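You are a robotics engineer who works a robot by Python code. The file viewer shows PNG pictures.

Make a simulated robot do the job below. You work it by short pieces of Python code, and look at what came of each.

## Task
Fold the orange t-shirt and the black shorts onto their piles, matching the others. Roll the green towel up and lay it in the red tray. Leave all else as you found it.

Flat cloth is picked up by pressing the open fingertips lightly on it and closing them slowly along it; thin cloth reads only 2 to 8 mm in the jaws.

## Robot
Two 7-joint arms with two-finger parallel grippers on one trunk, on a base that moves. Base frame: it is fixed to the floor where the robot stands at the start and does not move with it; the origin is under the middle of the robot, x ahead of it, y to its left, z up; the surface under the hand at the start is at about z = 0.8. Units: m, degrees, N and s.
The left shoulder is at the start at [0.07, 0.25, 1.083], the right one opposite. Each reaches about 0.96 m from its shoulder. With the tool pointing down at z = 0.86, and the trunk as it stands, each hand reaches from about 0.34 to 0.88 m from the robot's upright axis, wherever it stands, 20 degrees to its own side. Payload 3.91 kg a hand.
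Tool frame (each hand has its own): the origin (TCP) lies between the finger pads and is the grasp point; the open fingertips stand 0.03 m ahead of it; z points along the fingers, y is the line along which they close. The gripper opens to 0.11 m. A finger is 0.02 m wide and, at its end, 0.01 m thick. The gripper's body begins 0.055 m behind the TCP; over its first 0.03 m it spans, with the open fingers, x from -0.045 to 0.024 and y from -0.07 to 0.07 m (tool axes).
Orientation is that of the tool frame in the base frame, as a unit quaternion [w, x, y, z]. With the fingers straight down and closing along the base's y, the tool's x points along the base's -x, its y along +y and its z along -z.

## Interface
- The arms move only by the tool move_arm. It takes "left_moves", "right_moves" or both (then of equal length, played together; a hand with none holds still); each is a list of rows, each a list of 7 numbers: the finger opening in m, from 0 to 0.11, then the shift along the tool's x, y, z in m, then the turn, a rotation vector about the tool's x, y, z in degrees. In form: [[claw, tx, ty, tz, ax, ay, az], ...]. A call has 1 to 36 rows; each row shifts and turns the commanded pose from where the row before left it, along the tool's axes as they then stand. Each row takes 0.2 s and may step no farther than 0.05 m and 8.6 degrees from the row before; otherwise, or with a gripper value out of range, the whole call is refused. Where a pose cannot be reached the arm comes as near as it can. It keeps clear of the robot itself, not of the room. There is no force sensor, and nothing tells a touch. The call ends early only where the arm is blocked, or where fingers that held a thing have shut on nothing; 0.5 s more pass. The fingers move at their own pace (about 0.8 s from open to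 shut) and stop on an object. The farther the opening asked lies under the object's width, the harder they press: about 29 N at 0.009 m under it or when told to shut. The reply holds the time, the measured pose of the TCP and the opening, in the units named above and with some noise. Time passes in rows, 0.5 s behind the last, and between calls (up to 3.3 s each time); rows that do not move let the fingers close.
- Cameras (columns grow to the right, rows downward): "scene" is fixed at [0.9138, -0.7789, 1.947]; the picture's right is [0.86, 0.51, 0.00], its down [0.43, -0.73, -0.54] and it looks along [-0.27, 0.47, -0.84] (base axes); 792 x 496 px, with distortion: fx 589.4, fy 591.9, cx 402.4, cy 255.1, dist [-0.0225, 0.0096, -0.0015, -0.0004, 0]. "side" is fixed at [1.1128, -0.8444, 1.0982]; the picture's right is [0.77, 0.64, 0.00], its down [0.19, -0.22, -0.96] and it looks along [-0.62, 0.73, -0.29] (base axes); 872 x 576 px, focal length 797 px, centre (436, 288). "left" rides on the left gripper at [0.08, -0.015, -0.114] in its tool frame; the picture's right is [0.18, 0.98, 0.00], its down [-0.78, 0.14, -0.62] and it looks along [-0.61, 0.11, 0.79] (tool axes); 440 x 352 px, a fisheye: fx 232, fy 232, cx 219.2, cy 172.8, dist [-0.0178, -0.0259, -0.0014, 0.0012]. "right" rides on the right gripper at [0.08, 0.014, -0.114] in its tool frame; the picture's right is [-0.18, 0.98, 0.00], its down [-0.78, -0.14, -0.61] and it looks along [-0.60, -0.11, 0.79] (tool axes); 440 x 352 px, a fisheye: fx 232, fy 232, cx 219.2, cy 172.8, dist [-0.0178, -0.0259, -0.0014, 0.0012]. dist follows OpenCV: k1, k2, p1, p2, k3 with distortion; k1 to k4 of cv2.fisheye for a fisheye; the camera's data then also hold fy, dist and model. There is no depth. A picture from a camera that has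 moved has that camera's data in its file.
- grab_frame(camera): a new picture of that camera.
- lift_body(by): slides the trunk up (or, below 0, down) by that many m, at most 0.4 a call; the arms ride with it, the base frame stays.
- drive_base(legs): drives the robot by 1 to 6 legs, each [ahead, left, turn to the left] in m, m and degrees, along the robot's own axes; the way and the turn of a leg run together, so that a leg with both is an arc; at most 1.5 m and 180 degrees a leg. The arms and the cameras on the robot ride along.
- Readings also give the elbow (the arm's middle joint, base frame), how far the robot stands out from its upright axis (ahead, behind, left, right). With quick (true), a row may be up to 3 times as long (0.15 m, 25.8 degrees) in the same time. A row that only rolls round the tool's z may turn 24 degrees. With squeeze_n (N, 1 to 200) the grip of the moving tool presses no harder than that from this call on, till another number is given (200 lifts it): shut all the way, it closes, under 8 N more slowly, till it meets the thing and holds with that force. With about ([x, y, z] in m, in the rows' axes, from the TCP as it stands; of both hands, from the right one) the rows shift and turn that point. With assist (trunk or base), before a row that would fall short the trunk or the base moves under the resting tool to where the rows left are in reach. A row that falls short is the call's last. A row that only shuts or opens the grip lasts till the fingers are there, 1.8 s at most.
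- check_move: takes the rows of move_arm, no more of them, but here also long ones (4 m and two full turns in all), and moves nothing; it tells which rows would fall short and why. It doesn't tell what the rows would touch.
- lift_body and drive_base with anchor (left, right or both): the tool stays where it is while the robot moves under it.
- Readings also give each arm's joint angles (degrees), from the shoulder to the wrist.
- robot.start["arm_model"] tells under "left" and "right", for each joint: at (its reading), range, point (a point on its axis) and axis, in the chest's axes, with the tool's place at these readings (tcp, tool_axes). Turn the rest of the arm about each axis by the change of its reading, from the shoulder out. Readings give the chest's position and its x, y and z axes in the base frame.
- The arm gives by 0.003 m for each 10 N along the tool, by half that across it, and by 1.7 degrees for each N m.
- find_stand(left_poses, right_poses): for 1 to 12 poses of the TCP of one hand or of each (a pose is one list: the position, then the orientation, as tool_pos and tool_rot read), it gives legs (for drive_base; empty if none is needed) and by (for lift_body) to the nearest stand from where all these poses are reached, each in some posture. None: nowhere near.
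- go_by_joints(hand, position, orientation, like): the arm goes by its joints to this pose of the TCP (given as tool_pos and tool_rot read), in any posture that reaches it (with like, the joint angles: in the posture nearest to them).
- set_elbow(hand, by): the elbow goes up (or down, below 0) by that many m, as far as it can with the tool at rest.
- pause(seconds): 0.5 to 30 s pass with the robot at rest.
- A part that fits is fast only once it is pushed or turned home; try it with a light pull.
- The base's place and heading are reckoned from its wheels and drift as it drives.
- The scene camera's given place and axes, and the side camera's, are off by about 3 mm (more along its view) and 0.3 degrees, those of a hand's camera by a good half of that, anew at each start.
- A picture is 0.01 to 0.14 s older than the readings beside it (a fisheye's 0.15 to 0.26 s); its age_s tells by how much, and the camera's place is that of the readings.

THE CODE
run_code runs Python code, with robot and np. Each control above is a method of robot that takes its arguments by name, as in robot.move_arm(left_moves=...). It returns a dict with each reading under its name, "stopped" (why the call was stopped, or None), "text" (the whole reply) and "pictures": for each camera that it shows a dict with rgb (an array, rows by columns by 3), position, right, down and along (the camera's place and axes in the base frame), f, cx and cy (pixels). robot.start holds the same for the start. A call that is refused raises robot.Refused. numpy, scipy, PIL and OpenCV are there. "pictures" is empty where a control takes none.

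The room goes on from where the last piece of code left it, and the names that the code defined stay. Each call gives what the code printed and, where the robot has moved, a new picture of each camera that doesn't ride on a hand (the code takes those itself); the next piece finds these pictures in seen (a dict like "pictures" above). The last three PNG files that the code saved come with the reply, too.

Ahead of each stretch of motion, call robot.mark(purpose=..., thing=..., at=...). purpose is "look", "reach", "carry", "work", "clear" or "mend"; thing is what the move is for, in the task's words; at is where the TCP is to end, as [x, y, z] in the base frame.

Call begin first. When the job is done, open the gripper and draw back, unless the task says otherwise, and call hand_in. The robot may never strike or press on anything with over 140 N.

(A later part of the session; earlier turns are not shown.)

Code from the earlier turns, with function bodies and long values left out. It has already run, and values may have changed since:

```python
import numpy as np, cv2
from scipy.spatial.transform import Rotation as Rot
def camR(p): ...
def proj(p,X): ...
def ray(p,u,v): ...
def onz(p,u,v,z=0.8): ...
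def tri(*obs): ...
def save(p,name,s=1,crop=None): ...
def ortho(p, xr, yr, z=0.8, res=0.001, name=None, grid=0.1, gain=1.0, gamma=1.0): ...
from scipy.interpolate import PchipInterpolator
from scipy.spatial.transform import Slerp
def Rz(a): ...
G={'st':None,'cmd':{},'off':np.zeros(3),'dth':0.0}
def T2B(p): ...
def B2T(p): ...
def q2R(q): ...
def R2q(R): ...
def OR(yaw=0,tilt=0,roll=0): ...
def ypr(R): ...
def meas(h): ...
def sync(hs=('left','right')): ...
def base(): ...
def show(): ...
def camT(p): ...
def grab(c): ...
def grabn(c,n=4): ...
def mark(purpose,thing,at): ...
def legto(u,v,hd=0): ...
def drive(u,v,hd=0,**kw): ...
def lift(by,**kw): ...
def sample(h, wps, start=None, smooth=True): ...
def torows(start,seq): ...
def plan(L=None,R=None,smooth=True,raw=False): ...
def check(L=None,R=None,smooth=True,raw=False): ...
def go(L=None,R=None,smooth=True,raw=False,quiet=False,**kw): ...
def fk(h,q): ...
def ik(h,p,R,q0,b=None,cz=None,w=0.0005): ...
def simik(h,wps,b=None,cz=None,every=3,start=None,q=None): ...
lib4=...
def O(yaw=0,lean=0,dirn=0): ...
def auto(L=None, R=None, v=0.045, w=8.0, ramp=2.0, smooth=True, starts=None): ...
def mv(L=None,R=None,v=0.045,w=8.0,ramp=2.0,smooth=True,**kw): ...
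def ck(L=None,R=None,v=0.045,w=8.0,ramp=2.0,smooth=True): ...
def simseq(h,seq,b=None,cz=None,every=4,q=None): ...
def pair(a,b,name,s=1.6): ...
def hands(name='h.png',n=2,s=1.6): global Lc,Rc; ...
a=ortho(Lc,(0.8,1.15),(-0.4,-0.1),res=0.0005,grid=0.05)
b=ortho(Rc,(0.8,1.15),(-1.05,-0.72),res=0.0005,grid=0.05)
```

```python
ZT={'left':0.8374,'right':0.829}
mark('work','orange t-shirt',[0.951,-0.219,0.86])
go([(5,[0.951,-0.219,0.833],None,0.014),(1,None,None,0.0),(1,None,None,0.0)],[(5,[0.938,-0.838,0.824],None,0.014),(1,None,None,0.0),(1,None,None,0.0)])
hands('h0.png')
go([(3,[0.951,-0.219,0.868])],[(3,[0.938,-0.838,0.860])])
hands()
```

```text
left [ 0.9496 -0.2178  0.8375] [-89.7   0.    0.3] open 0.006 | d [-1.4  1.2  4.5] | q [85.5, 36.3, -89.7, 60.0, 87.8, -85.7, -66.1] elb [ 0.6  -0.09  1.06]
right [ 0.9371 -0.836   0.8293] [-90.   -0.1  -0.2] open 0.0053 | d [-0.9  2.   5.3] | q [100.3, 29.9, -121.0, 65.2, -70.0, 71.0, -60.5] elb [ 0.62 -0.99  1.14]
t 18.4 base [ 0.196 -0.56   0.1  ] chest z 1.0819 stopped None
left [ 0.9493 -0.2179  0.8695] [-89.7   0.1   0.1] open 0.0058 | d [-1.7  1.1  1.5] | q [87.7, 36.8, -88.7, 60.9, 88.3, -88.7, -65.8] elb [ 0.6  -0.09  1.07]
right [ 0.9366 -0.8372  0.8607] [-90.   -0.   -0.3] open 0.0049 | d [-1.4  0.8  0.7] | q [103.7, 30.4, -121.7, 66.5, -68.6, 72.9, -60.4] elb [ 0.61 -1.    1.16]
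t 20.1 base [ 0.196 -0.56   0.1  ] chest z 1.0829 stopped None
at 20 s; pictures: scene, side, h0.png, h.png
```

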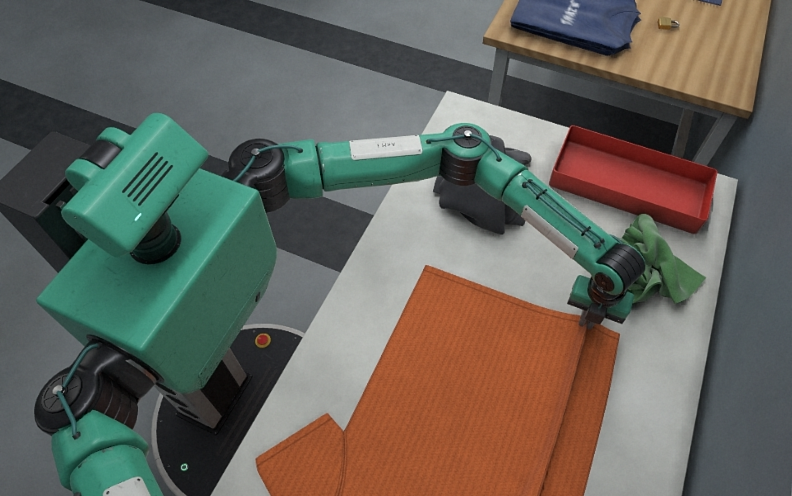

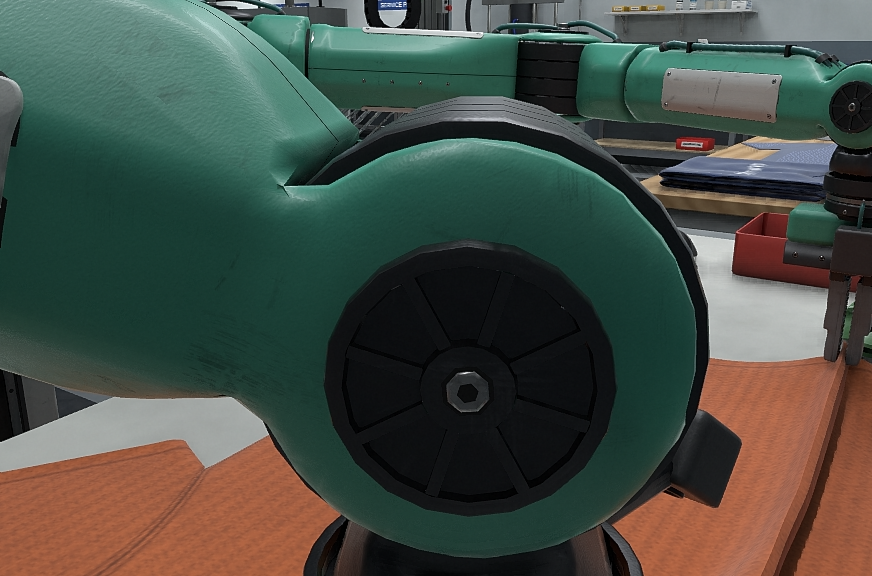

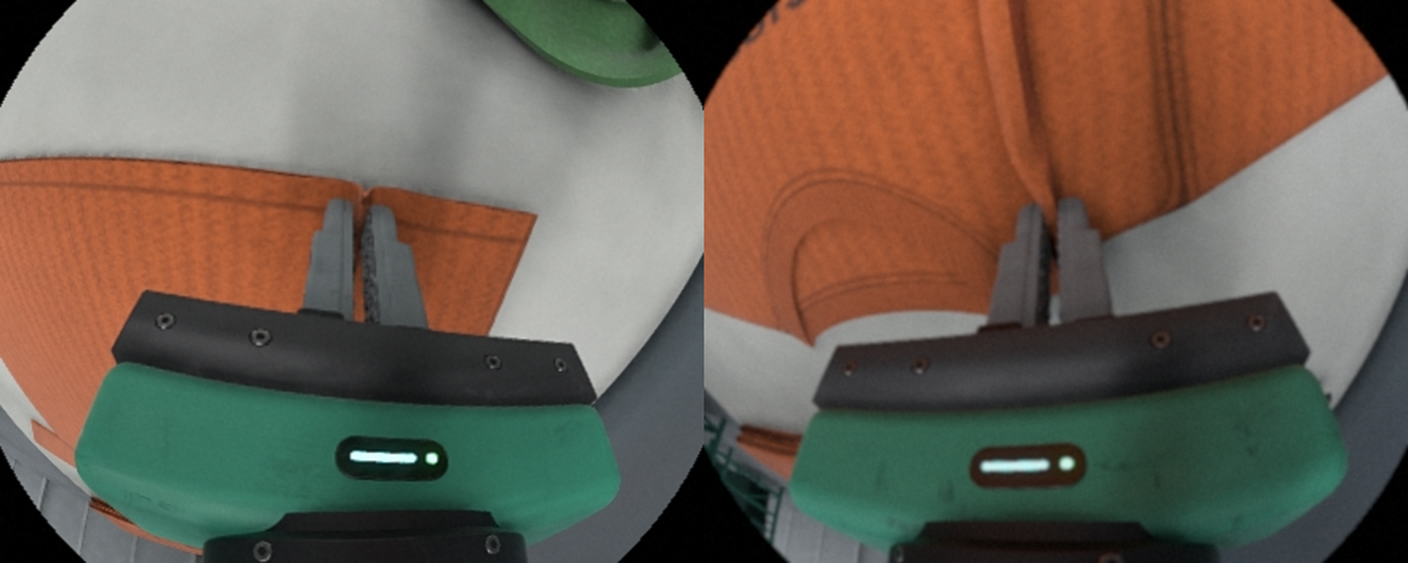

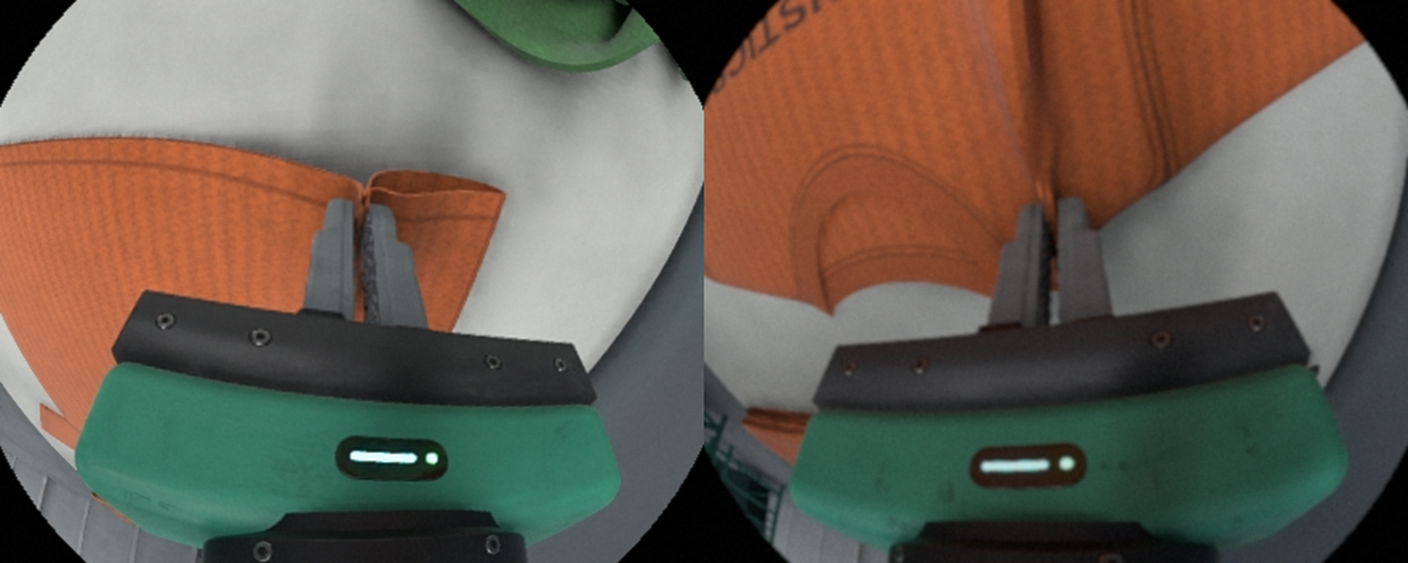

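```python
hands('h.png',n=6,s=1)
save(Lc,'a.png',6,(140,70,330,190)); save(Rc,'b.png',6,(130,60,320,190))
```

```text
at 20 s; pictures: h.png, a.png, b.png
```

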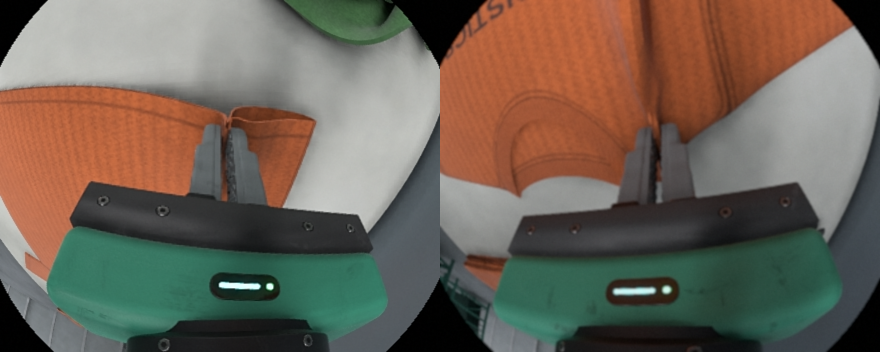

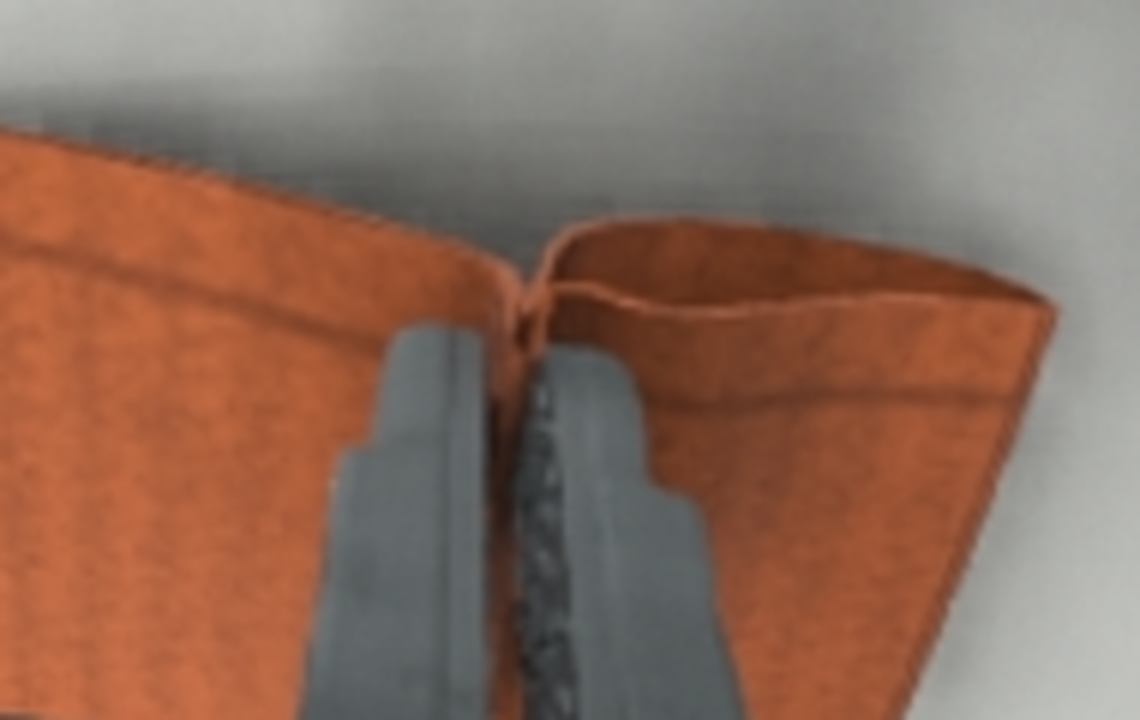

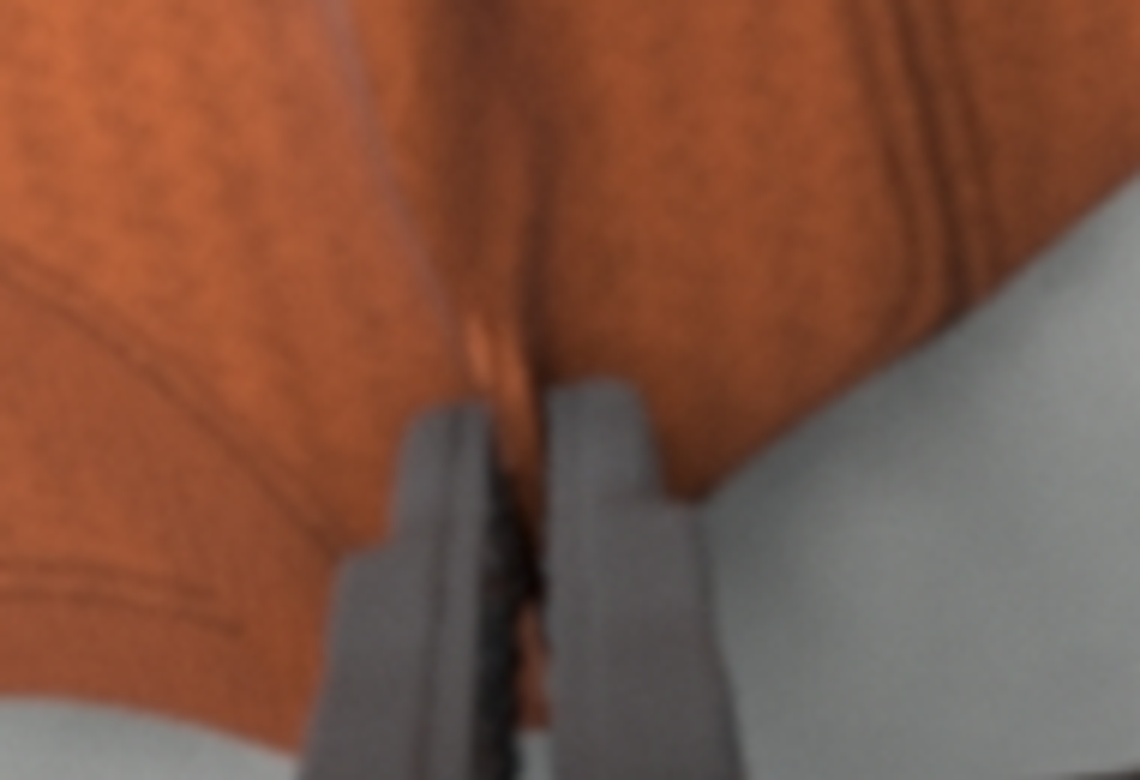

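```python
mark('work','orange t-shirt',[0.951,-0.219,1.02])
for h in ('left','right'): G['cmd'][h][2]=0.0
lift(0.15)
hands()
```

```text
left [ 0.9507 -0.2178  1.018 ] [-89.8   0.2  -0. ] open 0.0058 | d [0. 0. 0.] | q [88.2, 36.8, -89.9, 60.8, 89.2, -88.1, -65.8] elb [ 0.6  -0.09  1.22]
right [ 0.9375 -0.8366  1.0102] [-90.   -0.   -0.3] open 0.0048 | d [0. 0. 0.] | q [103.7, 30.4, -121.7, 66.6, -68.6, 72.9, -60.3] elb [ 0.61 -1.    1.31]
t 22.6 base [ 0.196 -0.56   0.1  ] chest z 1.2327 stopped None
at 23 s; pictures: scene, side, h.png
```

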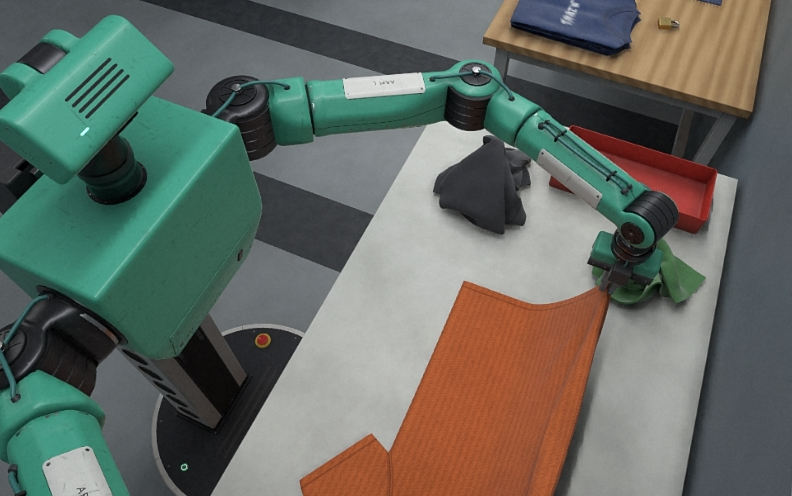

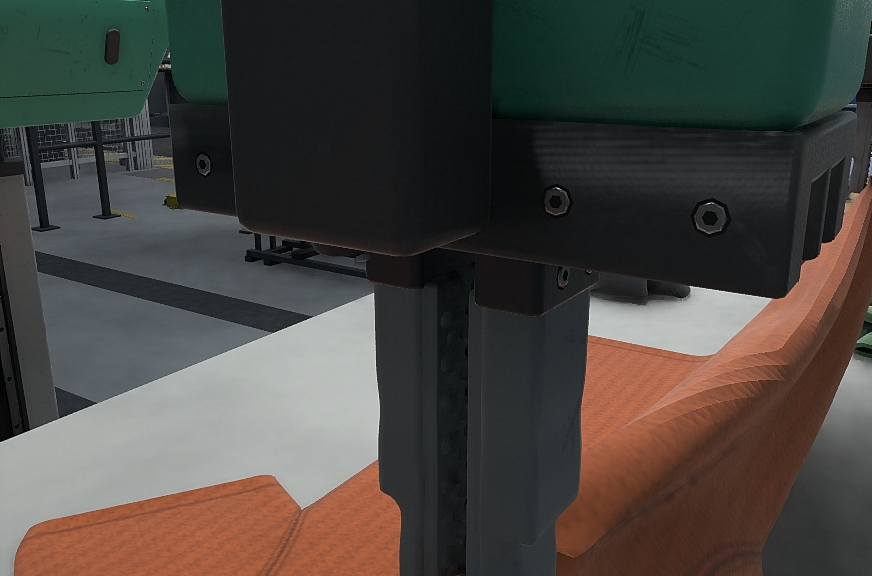

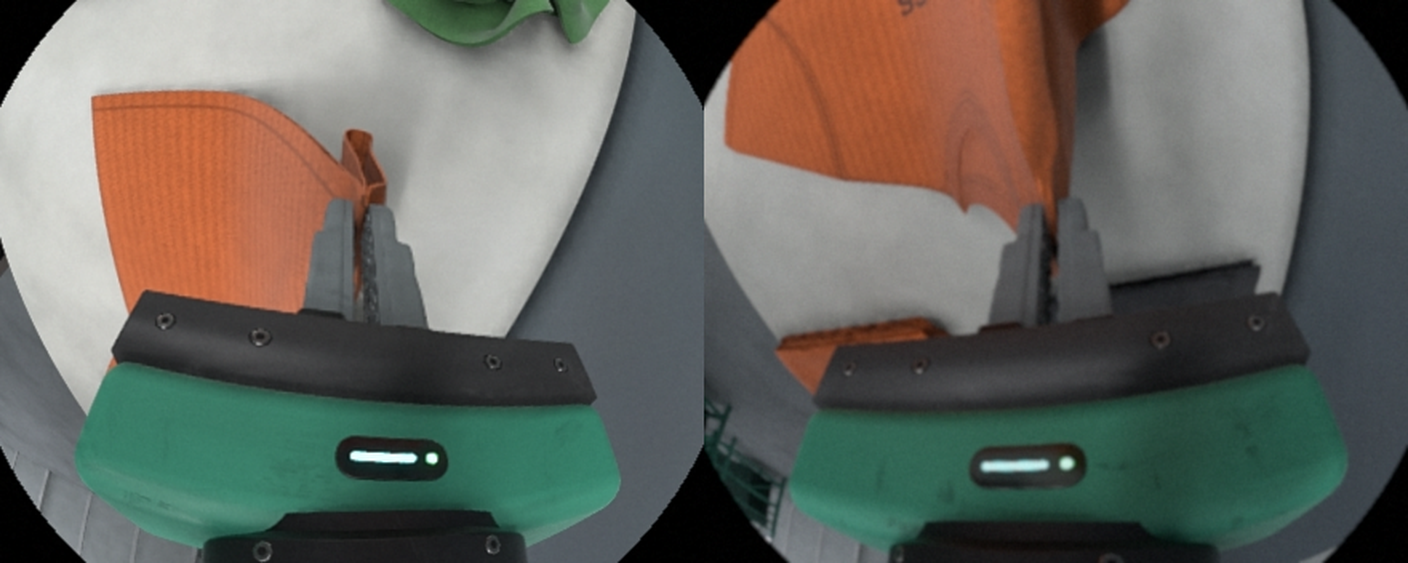

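```python
def tip(p,R): return np.array(p,float)-0.03*R[:,2]
DZ={'left':0.005,'right':-0.003}   # told minus true height
def both(u,z,R,vl,vr,du=(0.006,-0.006),c=None):
    return (tip([u+du[0],vl,z+DZ['left']],R),R,c),(tip([u+du[1],vr,z+DZ['right']],R),R,c)
VL,VR=-0.218,-0.838
w=[both(1.02,1.16,O(-90,22),VL,VR),both(1.07,1.345,O(-90,45),VL,VR)]
mark('work','orange t-shirt',w[-1][0][0])
mv([x[0] for x in w],[x[1] for x in w],v=0.04,ramp=3)
hands()
```

```text
left [ 1.0534 -0.218   1.3718] [-90.2   0.1  45. ] open 0.0041 | d [-1.3 -0.   0.6] | q [109.8, 32.4, -82.1, 52.5, 76.6, -72.3, -69.5] elb [ 0.59 -0.11  1.35]
right [ 1.041 -0.838  1.364] [-90.   -0.1  45.3] open 0.0048 | d [-1.8  0.   0.8] | q [124.7, 29.0, -114.8, 60.0, -82.9, 59.3, -58.8] elb [ 0.57 -0.99  1.43]
t 26.5 base [ 0.196 -0.56   0.1  ] chest z 1.2328 stopped None
at 27 s; pictures: scene, side, h.png
```

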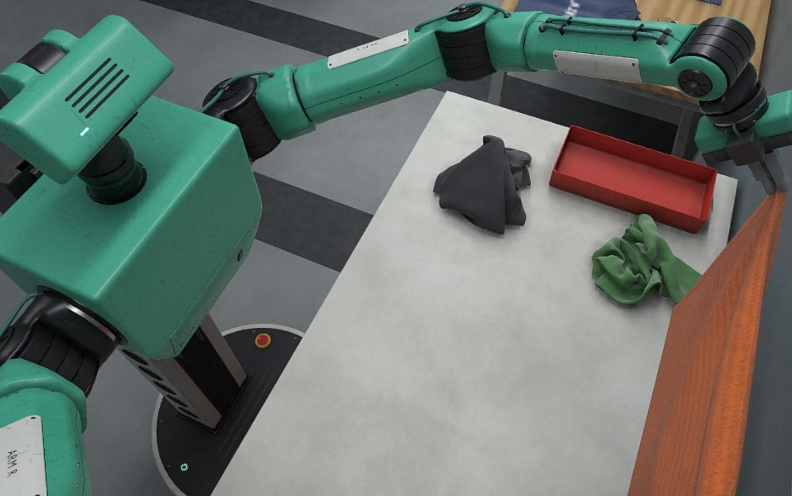

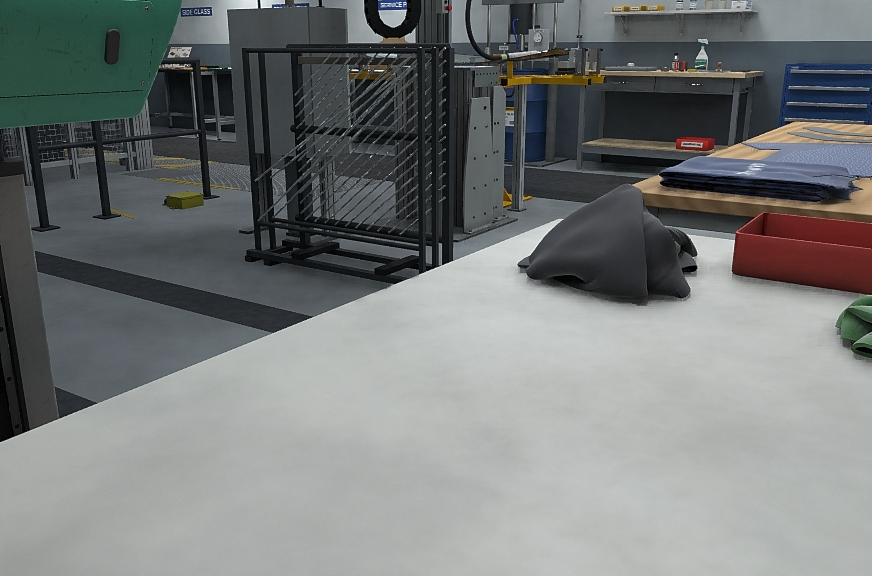

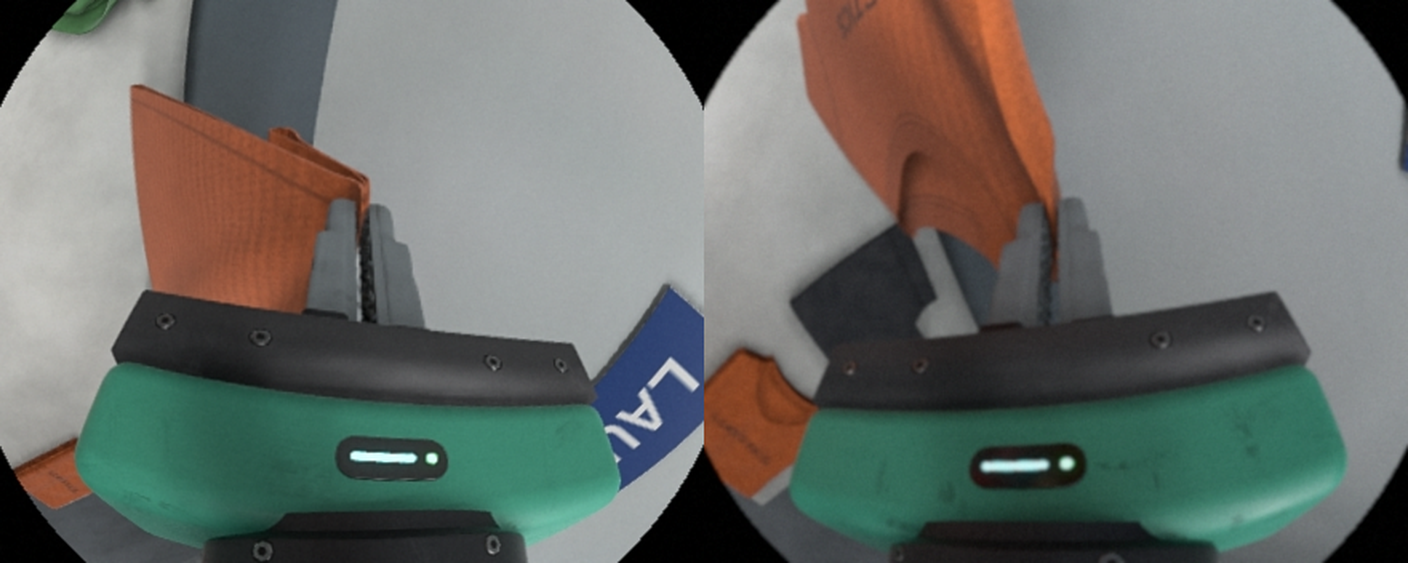

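```python
hands('h.png',n=8,s=1)
Rtop=Rc; Ltop=Lc
save(Rc,'a.png',4,(0,0,260,330))
ortho(Rc,(0.35,1.25),(-1.45,-0.6),z=0.82,res=0.001,name='b.png',gamma=0.6)
save(Lc,'c.png',5,(60,30,280,210))
```

```text
at 27 s; pictures: a.png, b.png, c.png
```

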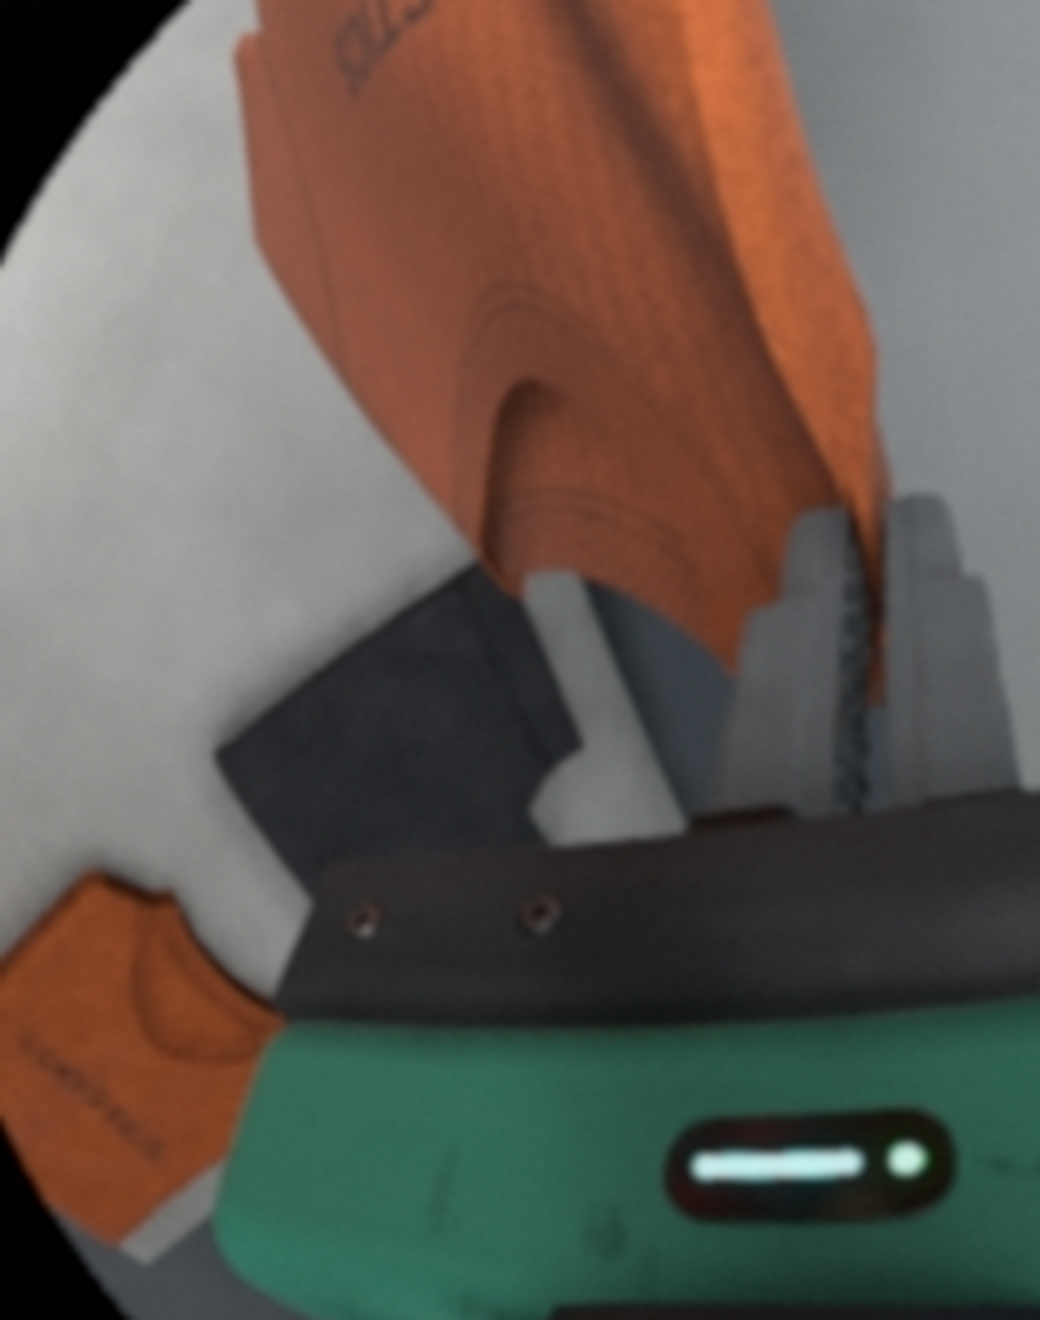

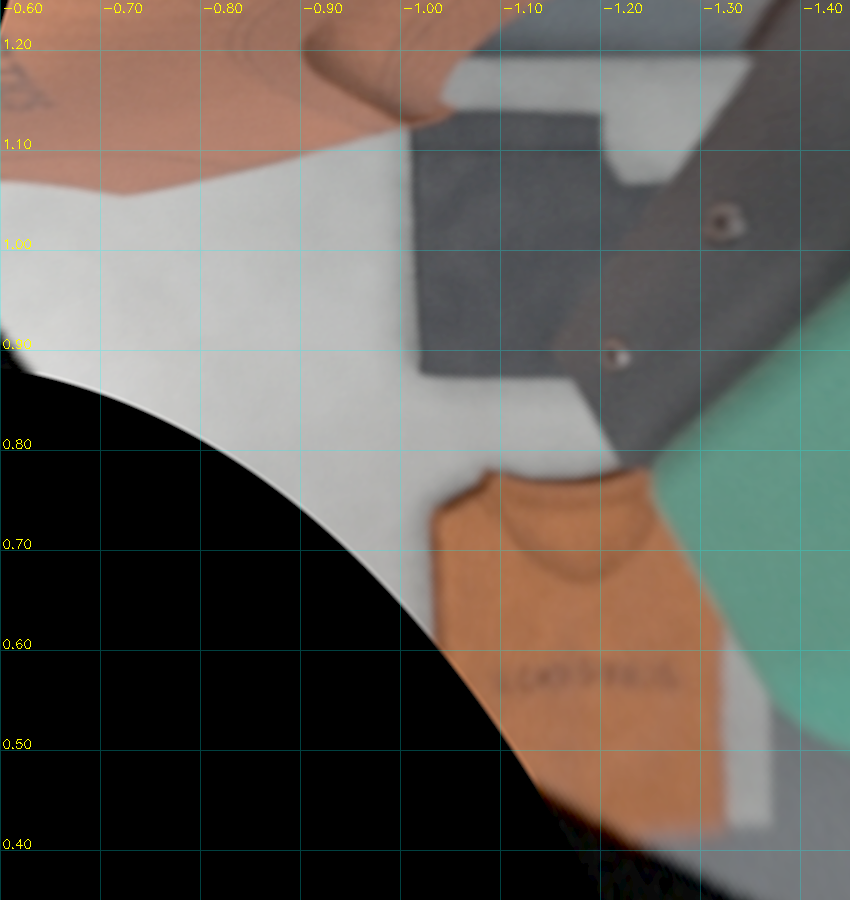

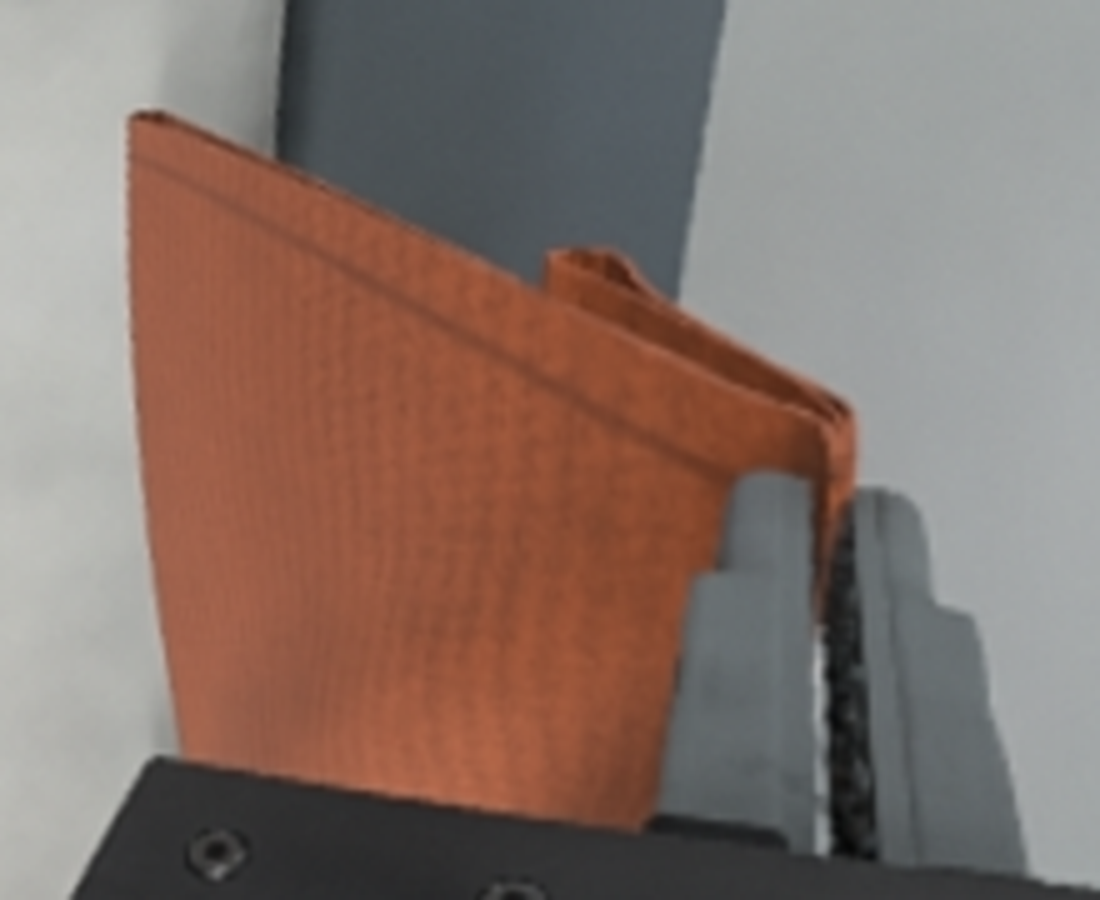

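```python
w=[both(0.99,1.285,O(-90,45),VL,VR),both(0.80,1.10,O(-90,38),VL,VR),both(0.62,0.90,O(-90,28),VL,VR),both(0.55,0.818,O(-90,24),VL,VR)]
a,b=auto([x[0] for x in w],[x[1] for x in w],v=0.036,ramp=3)
simseq('left',a,every=6); simseq('right',b,every=6)
r=check(a,b,raw=True)
if 'every row is in reach' in r['text']:
    mark('work','orange t-shirt',w[-1][0][0])
    go(a,b,raw=True); hands()
```

```text
left 6 [ 0.92 -0.22  1.26] q [104.  54. -85.  93.  71. -73. -48.] err 0.000 0.0 elb [0.51 0.   1.3 ]
left 12 [ 0.77 -0.22  1.11] q [ 95.  71. -90. 123.  63. -71. -33.] err 0.000 0.0 elb [0.41 0.06 1.25]
left 18 [ 0.63 -0.22  0.96] q [  79.   81. -102.  139.   43.  -64.  -20.] err 0.000 0.0 elb [0.34 0.08 1.21]
left 23 [ 0.54 -0.22  0.85] q [  65.   81. -113.  140.   22.  -59.   -8.] err 0.000 0.0 elb [0.33 0.08 1.19]
right 6 [ 0.91 -0.84  1.25] q [ 130.   45. -122.   98.  -98.   56.  -34.] err 0.000 0.0 elb [ 0.49 -1.08  1.42]
right 12 [ 0.76 -0.84  1.1 ] q [ 127.   58. -130.  127. -117.   59.  -13.] err 0.000 0.0 elb [ 0.45 -1.14  1.36]
right 18 [ 0.62 -0.84  0.95] q [ 109.   63. -139.  142. -144.   63.    5.] err 0.001 0.1 elb [ 0.45 -1.16  1.28]
right 19 [ 0.6  -0.84  0.92] q [ 105.   62. -142.  142. -148.   62.    8.] err 0.005 0.8 elb [ 0.46 -1.16  1.27]
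right 20 [ 0.58 -0.84  0.89] q [ 101.   61. -144.  142. -154.   62.   12.] err 0.007 0.9 elb [ 0.47 -1.15  1.26]
right 21 [ 0.55 -0.84  0.87] q [  95.   61. -145.  142. -160.   63.   16.] err 0.006 0.6 elb [ 0.47 -1.15  1.24]
right 22 [ 0.54 -0.84  0.85] q [  81.   66. -132.  142. -162.   66.   10.] err 0.003 0.4 elb [ 0.44 -1.17  1.19]
right 23 [ 0.53 -0.84  0.84] q [  59.   70. -110.  142. -162.   70.    1.] err 0.001 0.5 elb [ 0.39 -1.18  1.15]
left rows 23 max step 0.035 turn 1.3
right rows 23 max step 0.035 turn 1.3
every row is in reach
left [ 0.5422 -0.2168  0.8501] [-90.1  -0.1  23.9] open 0.0039 | d [-1.6  1.2 -0.3] | q [66.4, 81.9, -114.3, 140.2, 21.6, -58.4, -8.5] elb [0.33 0.08 1.2 ]
right [ 0.5311 -0.8383  0.842 ] [-90.1   0.2  24.1] open 0.0048 | d [-0.7 -0.3 -0.4] | q [63.8, 69.4, -115.8, 142.6, -163.9, 69.9, 3.5] elb [ 0.41 -1.18  1.16]
t 32.5 base [ 0.196 -0.56   0.1  ] chest z 1.2331 stopped None
at 33 s; pictures: scene, side, h.png
```

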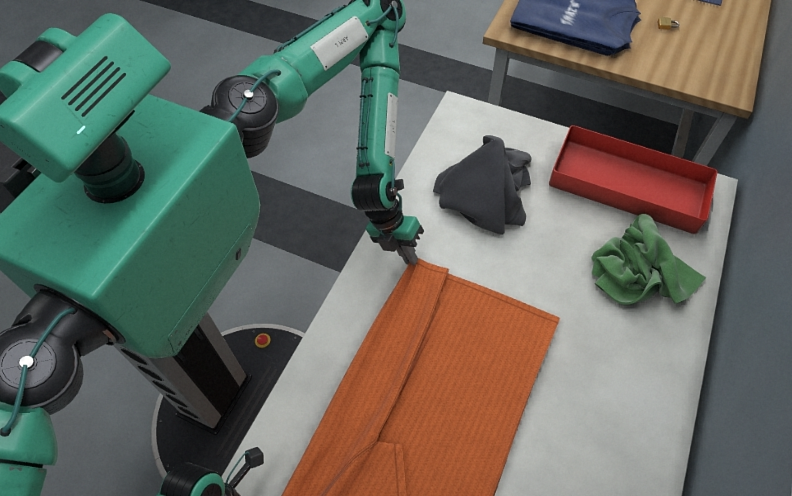

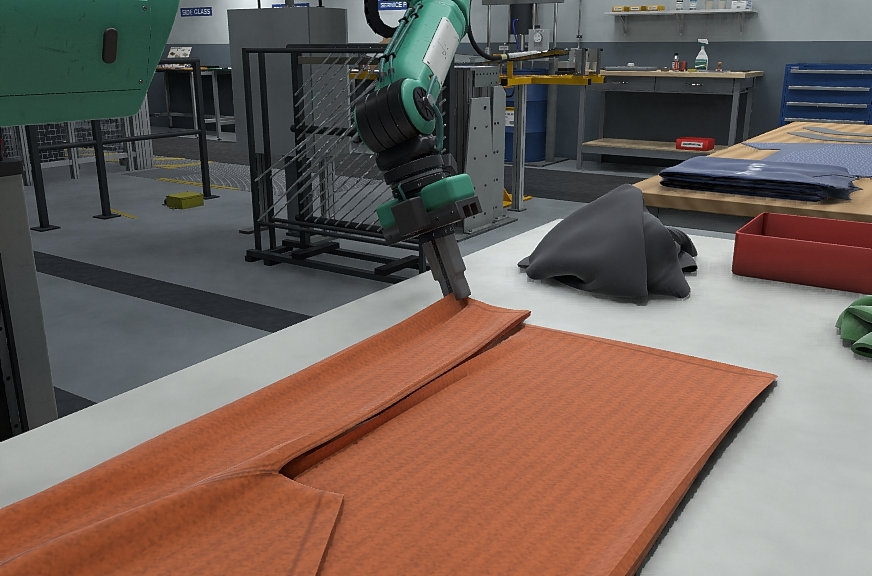

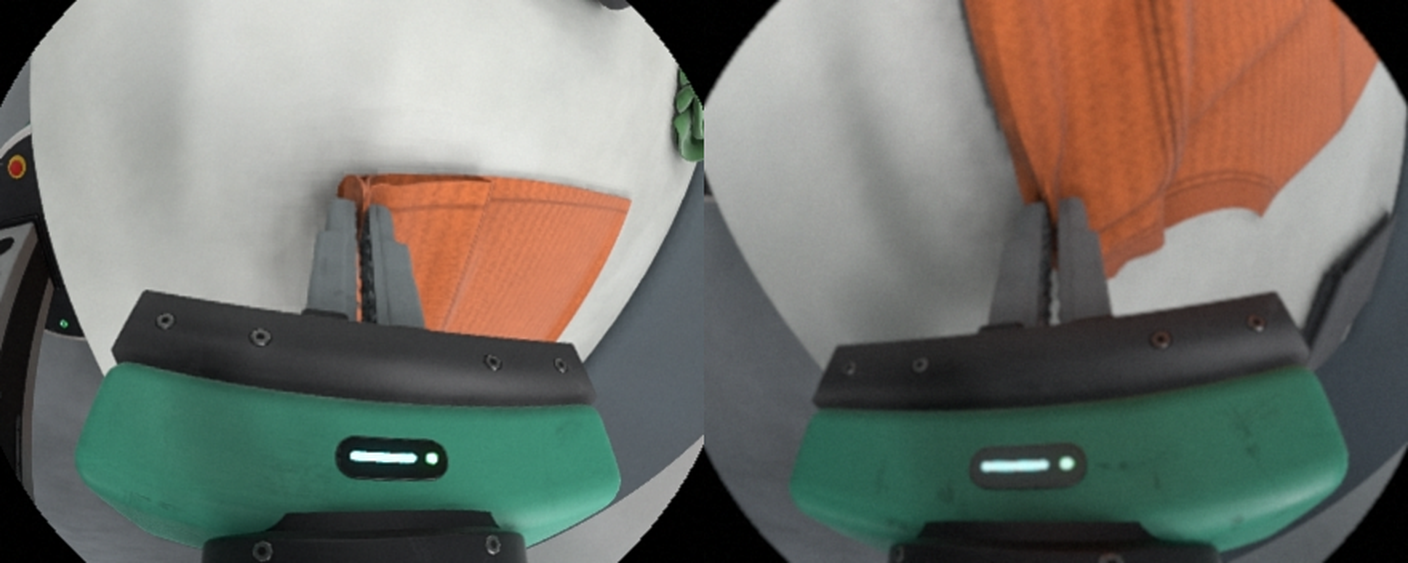

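```python
Sc=camT(seen['scene'])
ortho(Sc,(0.4,1.2),(-1.0,0.0),z=0.805,res=0.001,name='a.png')
ortho(Rc,(0.4,1.2),(-1.1,-0.5),z=0.805,res=0.001,name='b.png')
save(Lc,'c.png',5,(170,70,420,220))
```

```text
at 33 s; pictures: a.png, b.png, c.png
```

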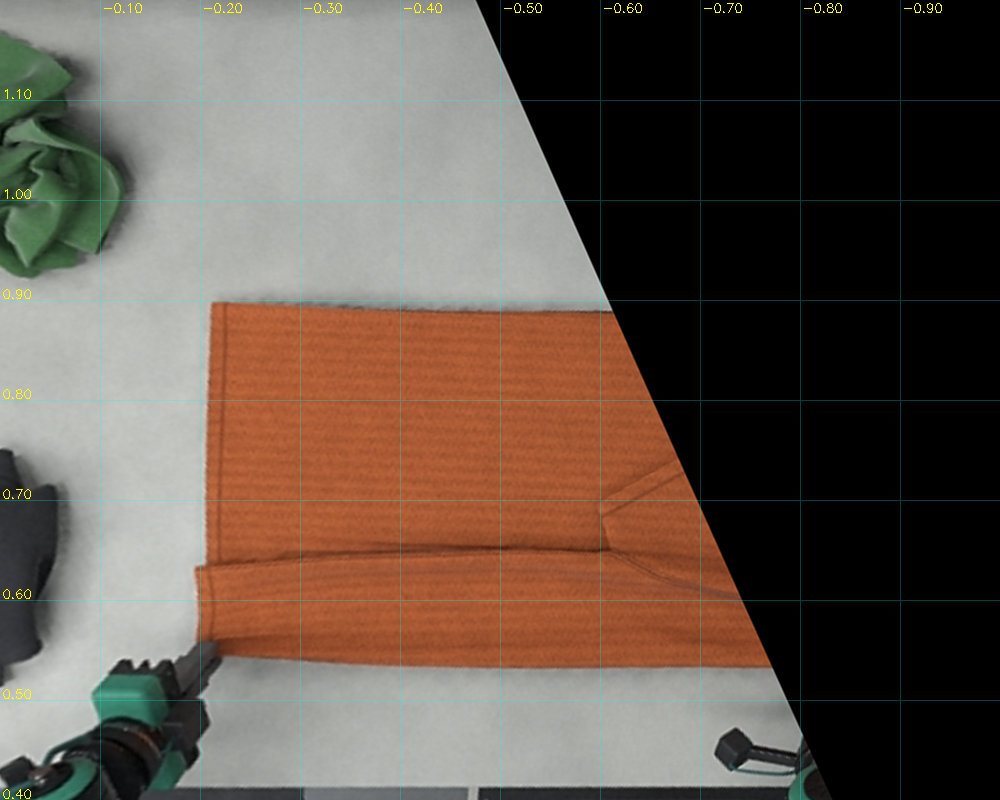

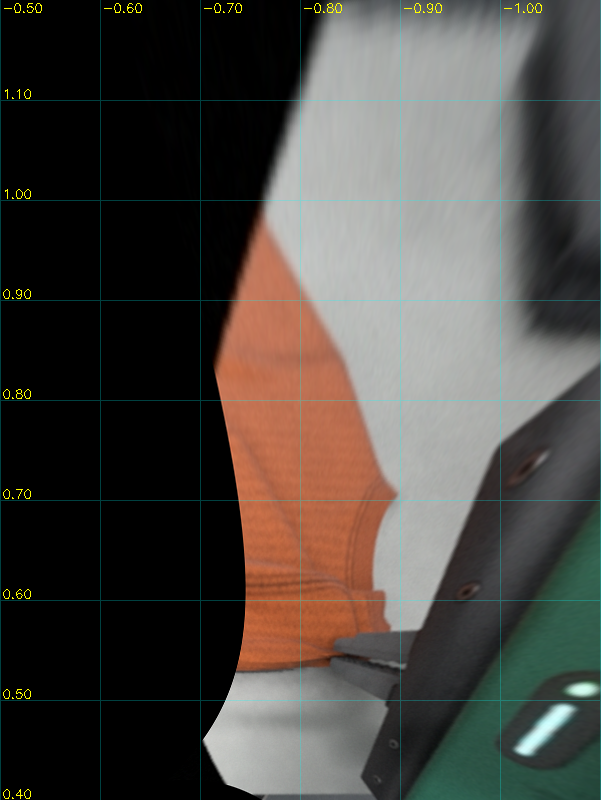

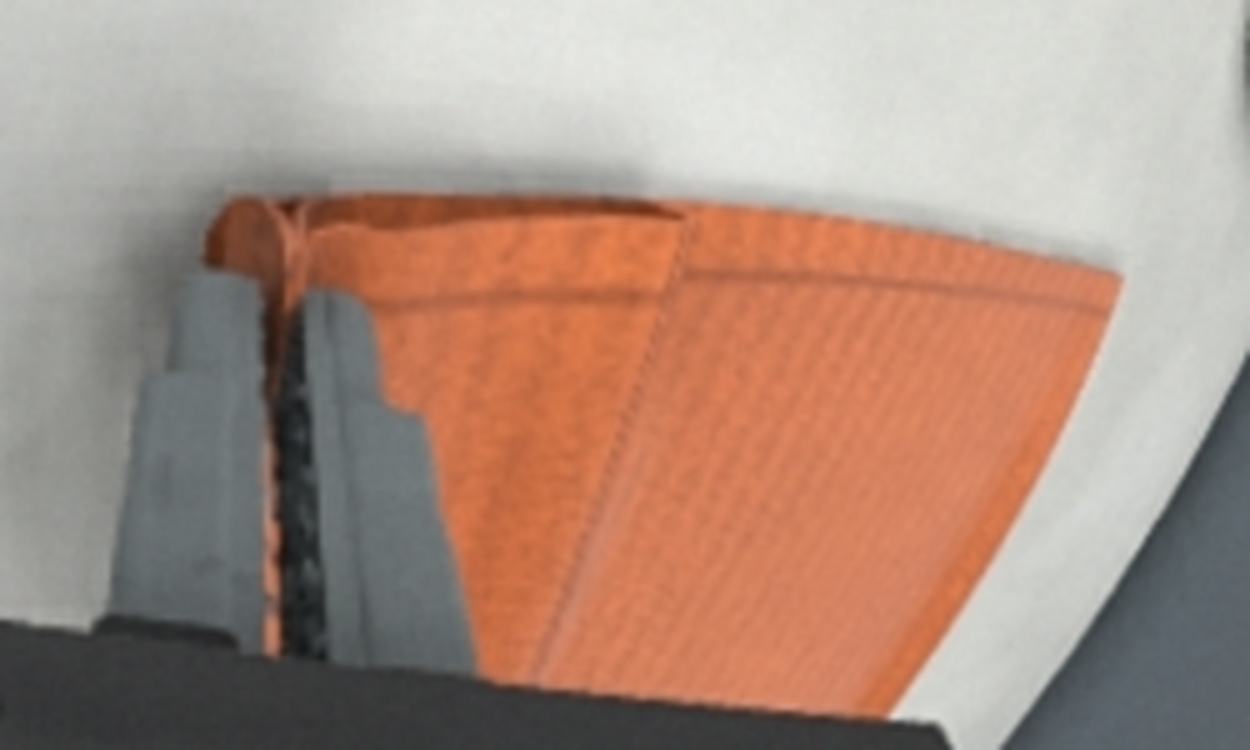

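```python
w=[both(0.51,0.816,O(-90,13),VL,VR,du=(0.008,-0.007))]
mark('work','orange t-shirt',w[-1][0][0])
mv([x[0] for x in w],[x[1] for x in w],v=0.015,w=4,ramp=1); hands()
Sc=camT(seen['scene']) 
Sc=grab('scene')
ortho(Sc,(0.4,1.0),(-1.0,0.0),z=0.805,res=0.001,name='a.png')
```

```text
left [ 0.5104 -0.2166  0.8499] [-90.2  -0.1  13. ] open 0.0039 | d [-0.8  1.4 -0.3] | q [67.7, 82.7, -113.6, 141.1, 36.1, -61.4, -16.0] elb [0.33 0.08 1.2 ]
right [ 0.4961 -0.8383  0.8409] [-89.9   0.1  13.3] open 0.0049 | d [-0.1 -0.3 -1.3] | q [65.0, 70.3, -115.7, 144.0, -151.3, 70.2, -1.1] elb [ 0.4  -1.18  1.16]
t 34.3 base [ 0.196 -0.56   0.1  ] chest z 1.2331 stopped None
at 34 s; pictures: scene, side, h.png, a.png
```

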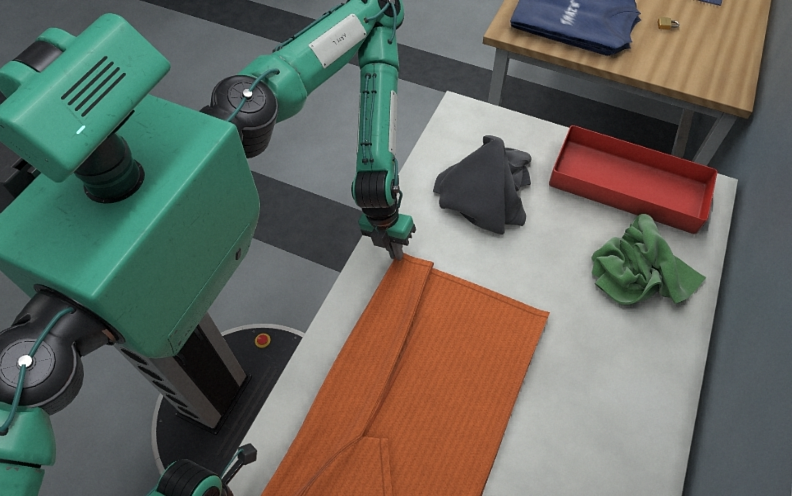

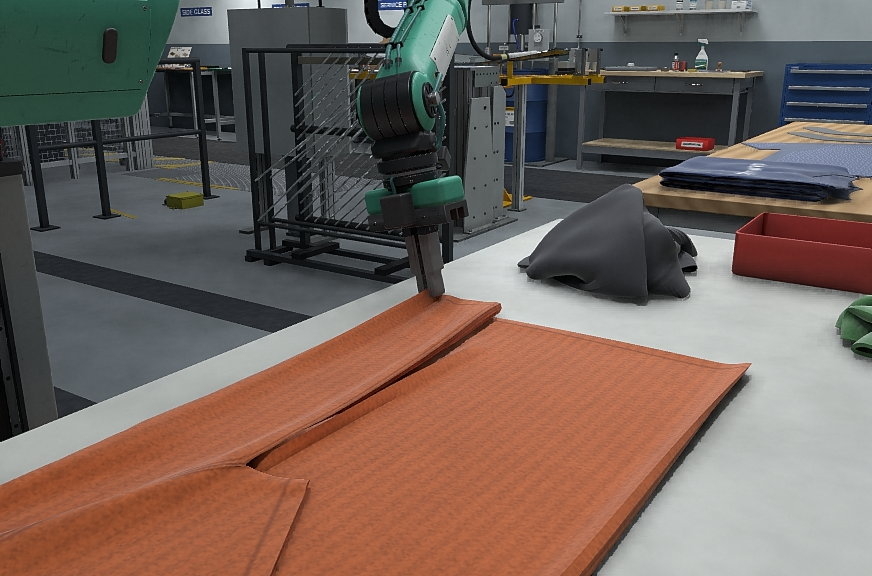

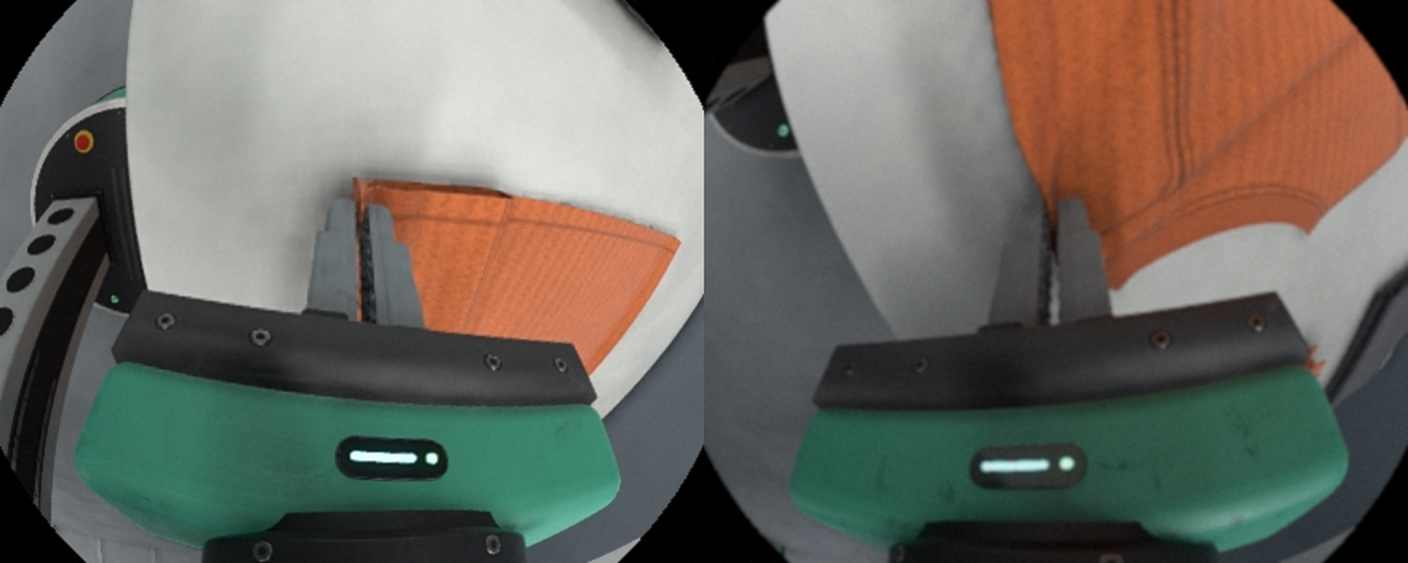

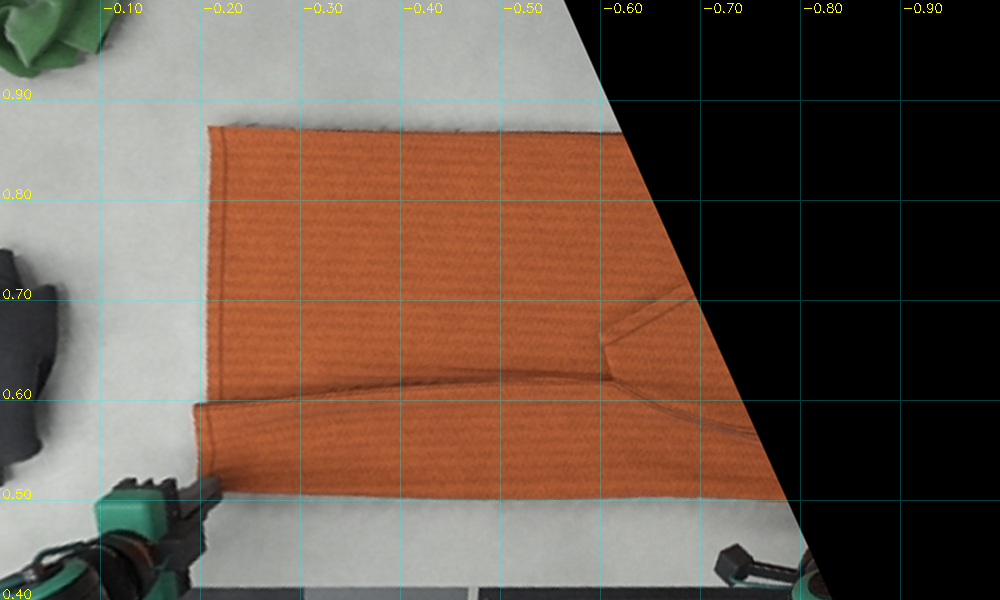

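```python
mark('clear','orange t-shirt',[0.52,-0.218,0.89])
pl,pr=G['cmd']['left'][0],G['cmd']['right'][0]
go([(1,None,None,0.024),(2,pl+[0.003,0,0.035],O(-90,10),0.03)],[(1,None,None,0.024),(2,pr+[0.005,0,0.035],O(-90,10),0.03)],quiet=True)
mark('reach','orange t-shirt',[0.845,-0.228,0.835])
mv([([0.66,-0.222,0.94],O(-90,0),0.036),([0.845,-0.228,0.885],O(-90,0),0.036)],
   [([0.72,-0.79,0.95],O(-90,0),0.036),([0.965,-0.735,0.885],O(-90,0),0.036)])
hands()
a=ortho(Lc,(0.45,1.05),(-0.45,-0.1),z=0.808,res=0.0006,grid=0.05); b=ortho(Rc,(0.45,1.05),(-0.98,-0.55),z=0.80,res=0.0006,grid=0.05)
save(np.hstack([a,b]),'a.png')
```

```text
left [ 0.8407 -0.2266  0.8685] [-90.1   0.1   1.5] open 0.0348 | d [ -4.3   1.4 -16.5] | q [79.2, 48.0, -99.3, 84.7, 83.1, -70.7, -51.6] elb [ 0.54 -0.03  1.18]
right [ 0.959  -0.7355  0.8744] [-90.2  -0.    2.9] open 0.0348 | d [ -6.   -0.5 -10.6] | q [79.3, 20.3, -96.7, 55.0, -94.3, 73.2, -53.5] elb [ 0.64 -0.93  1.16]
t 38.6 base [ 0.196 -0.56   0.1  ] chest z 1.2329 stopped None
at 39 s; pictures: scene, side, h.png, a.png
```

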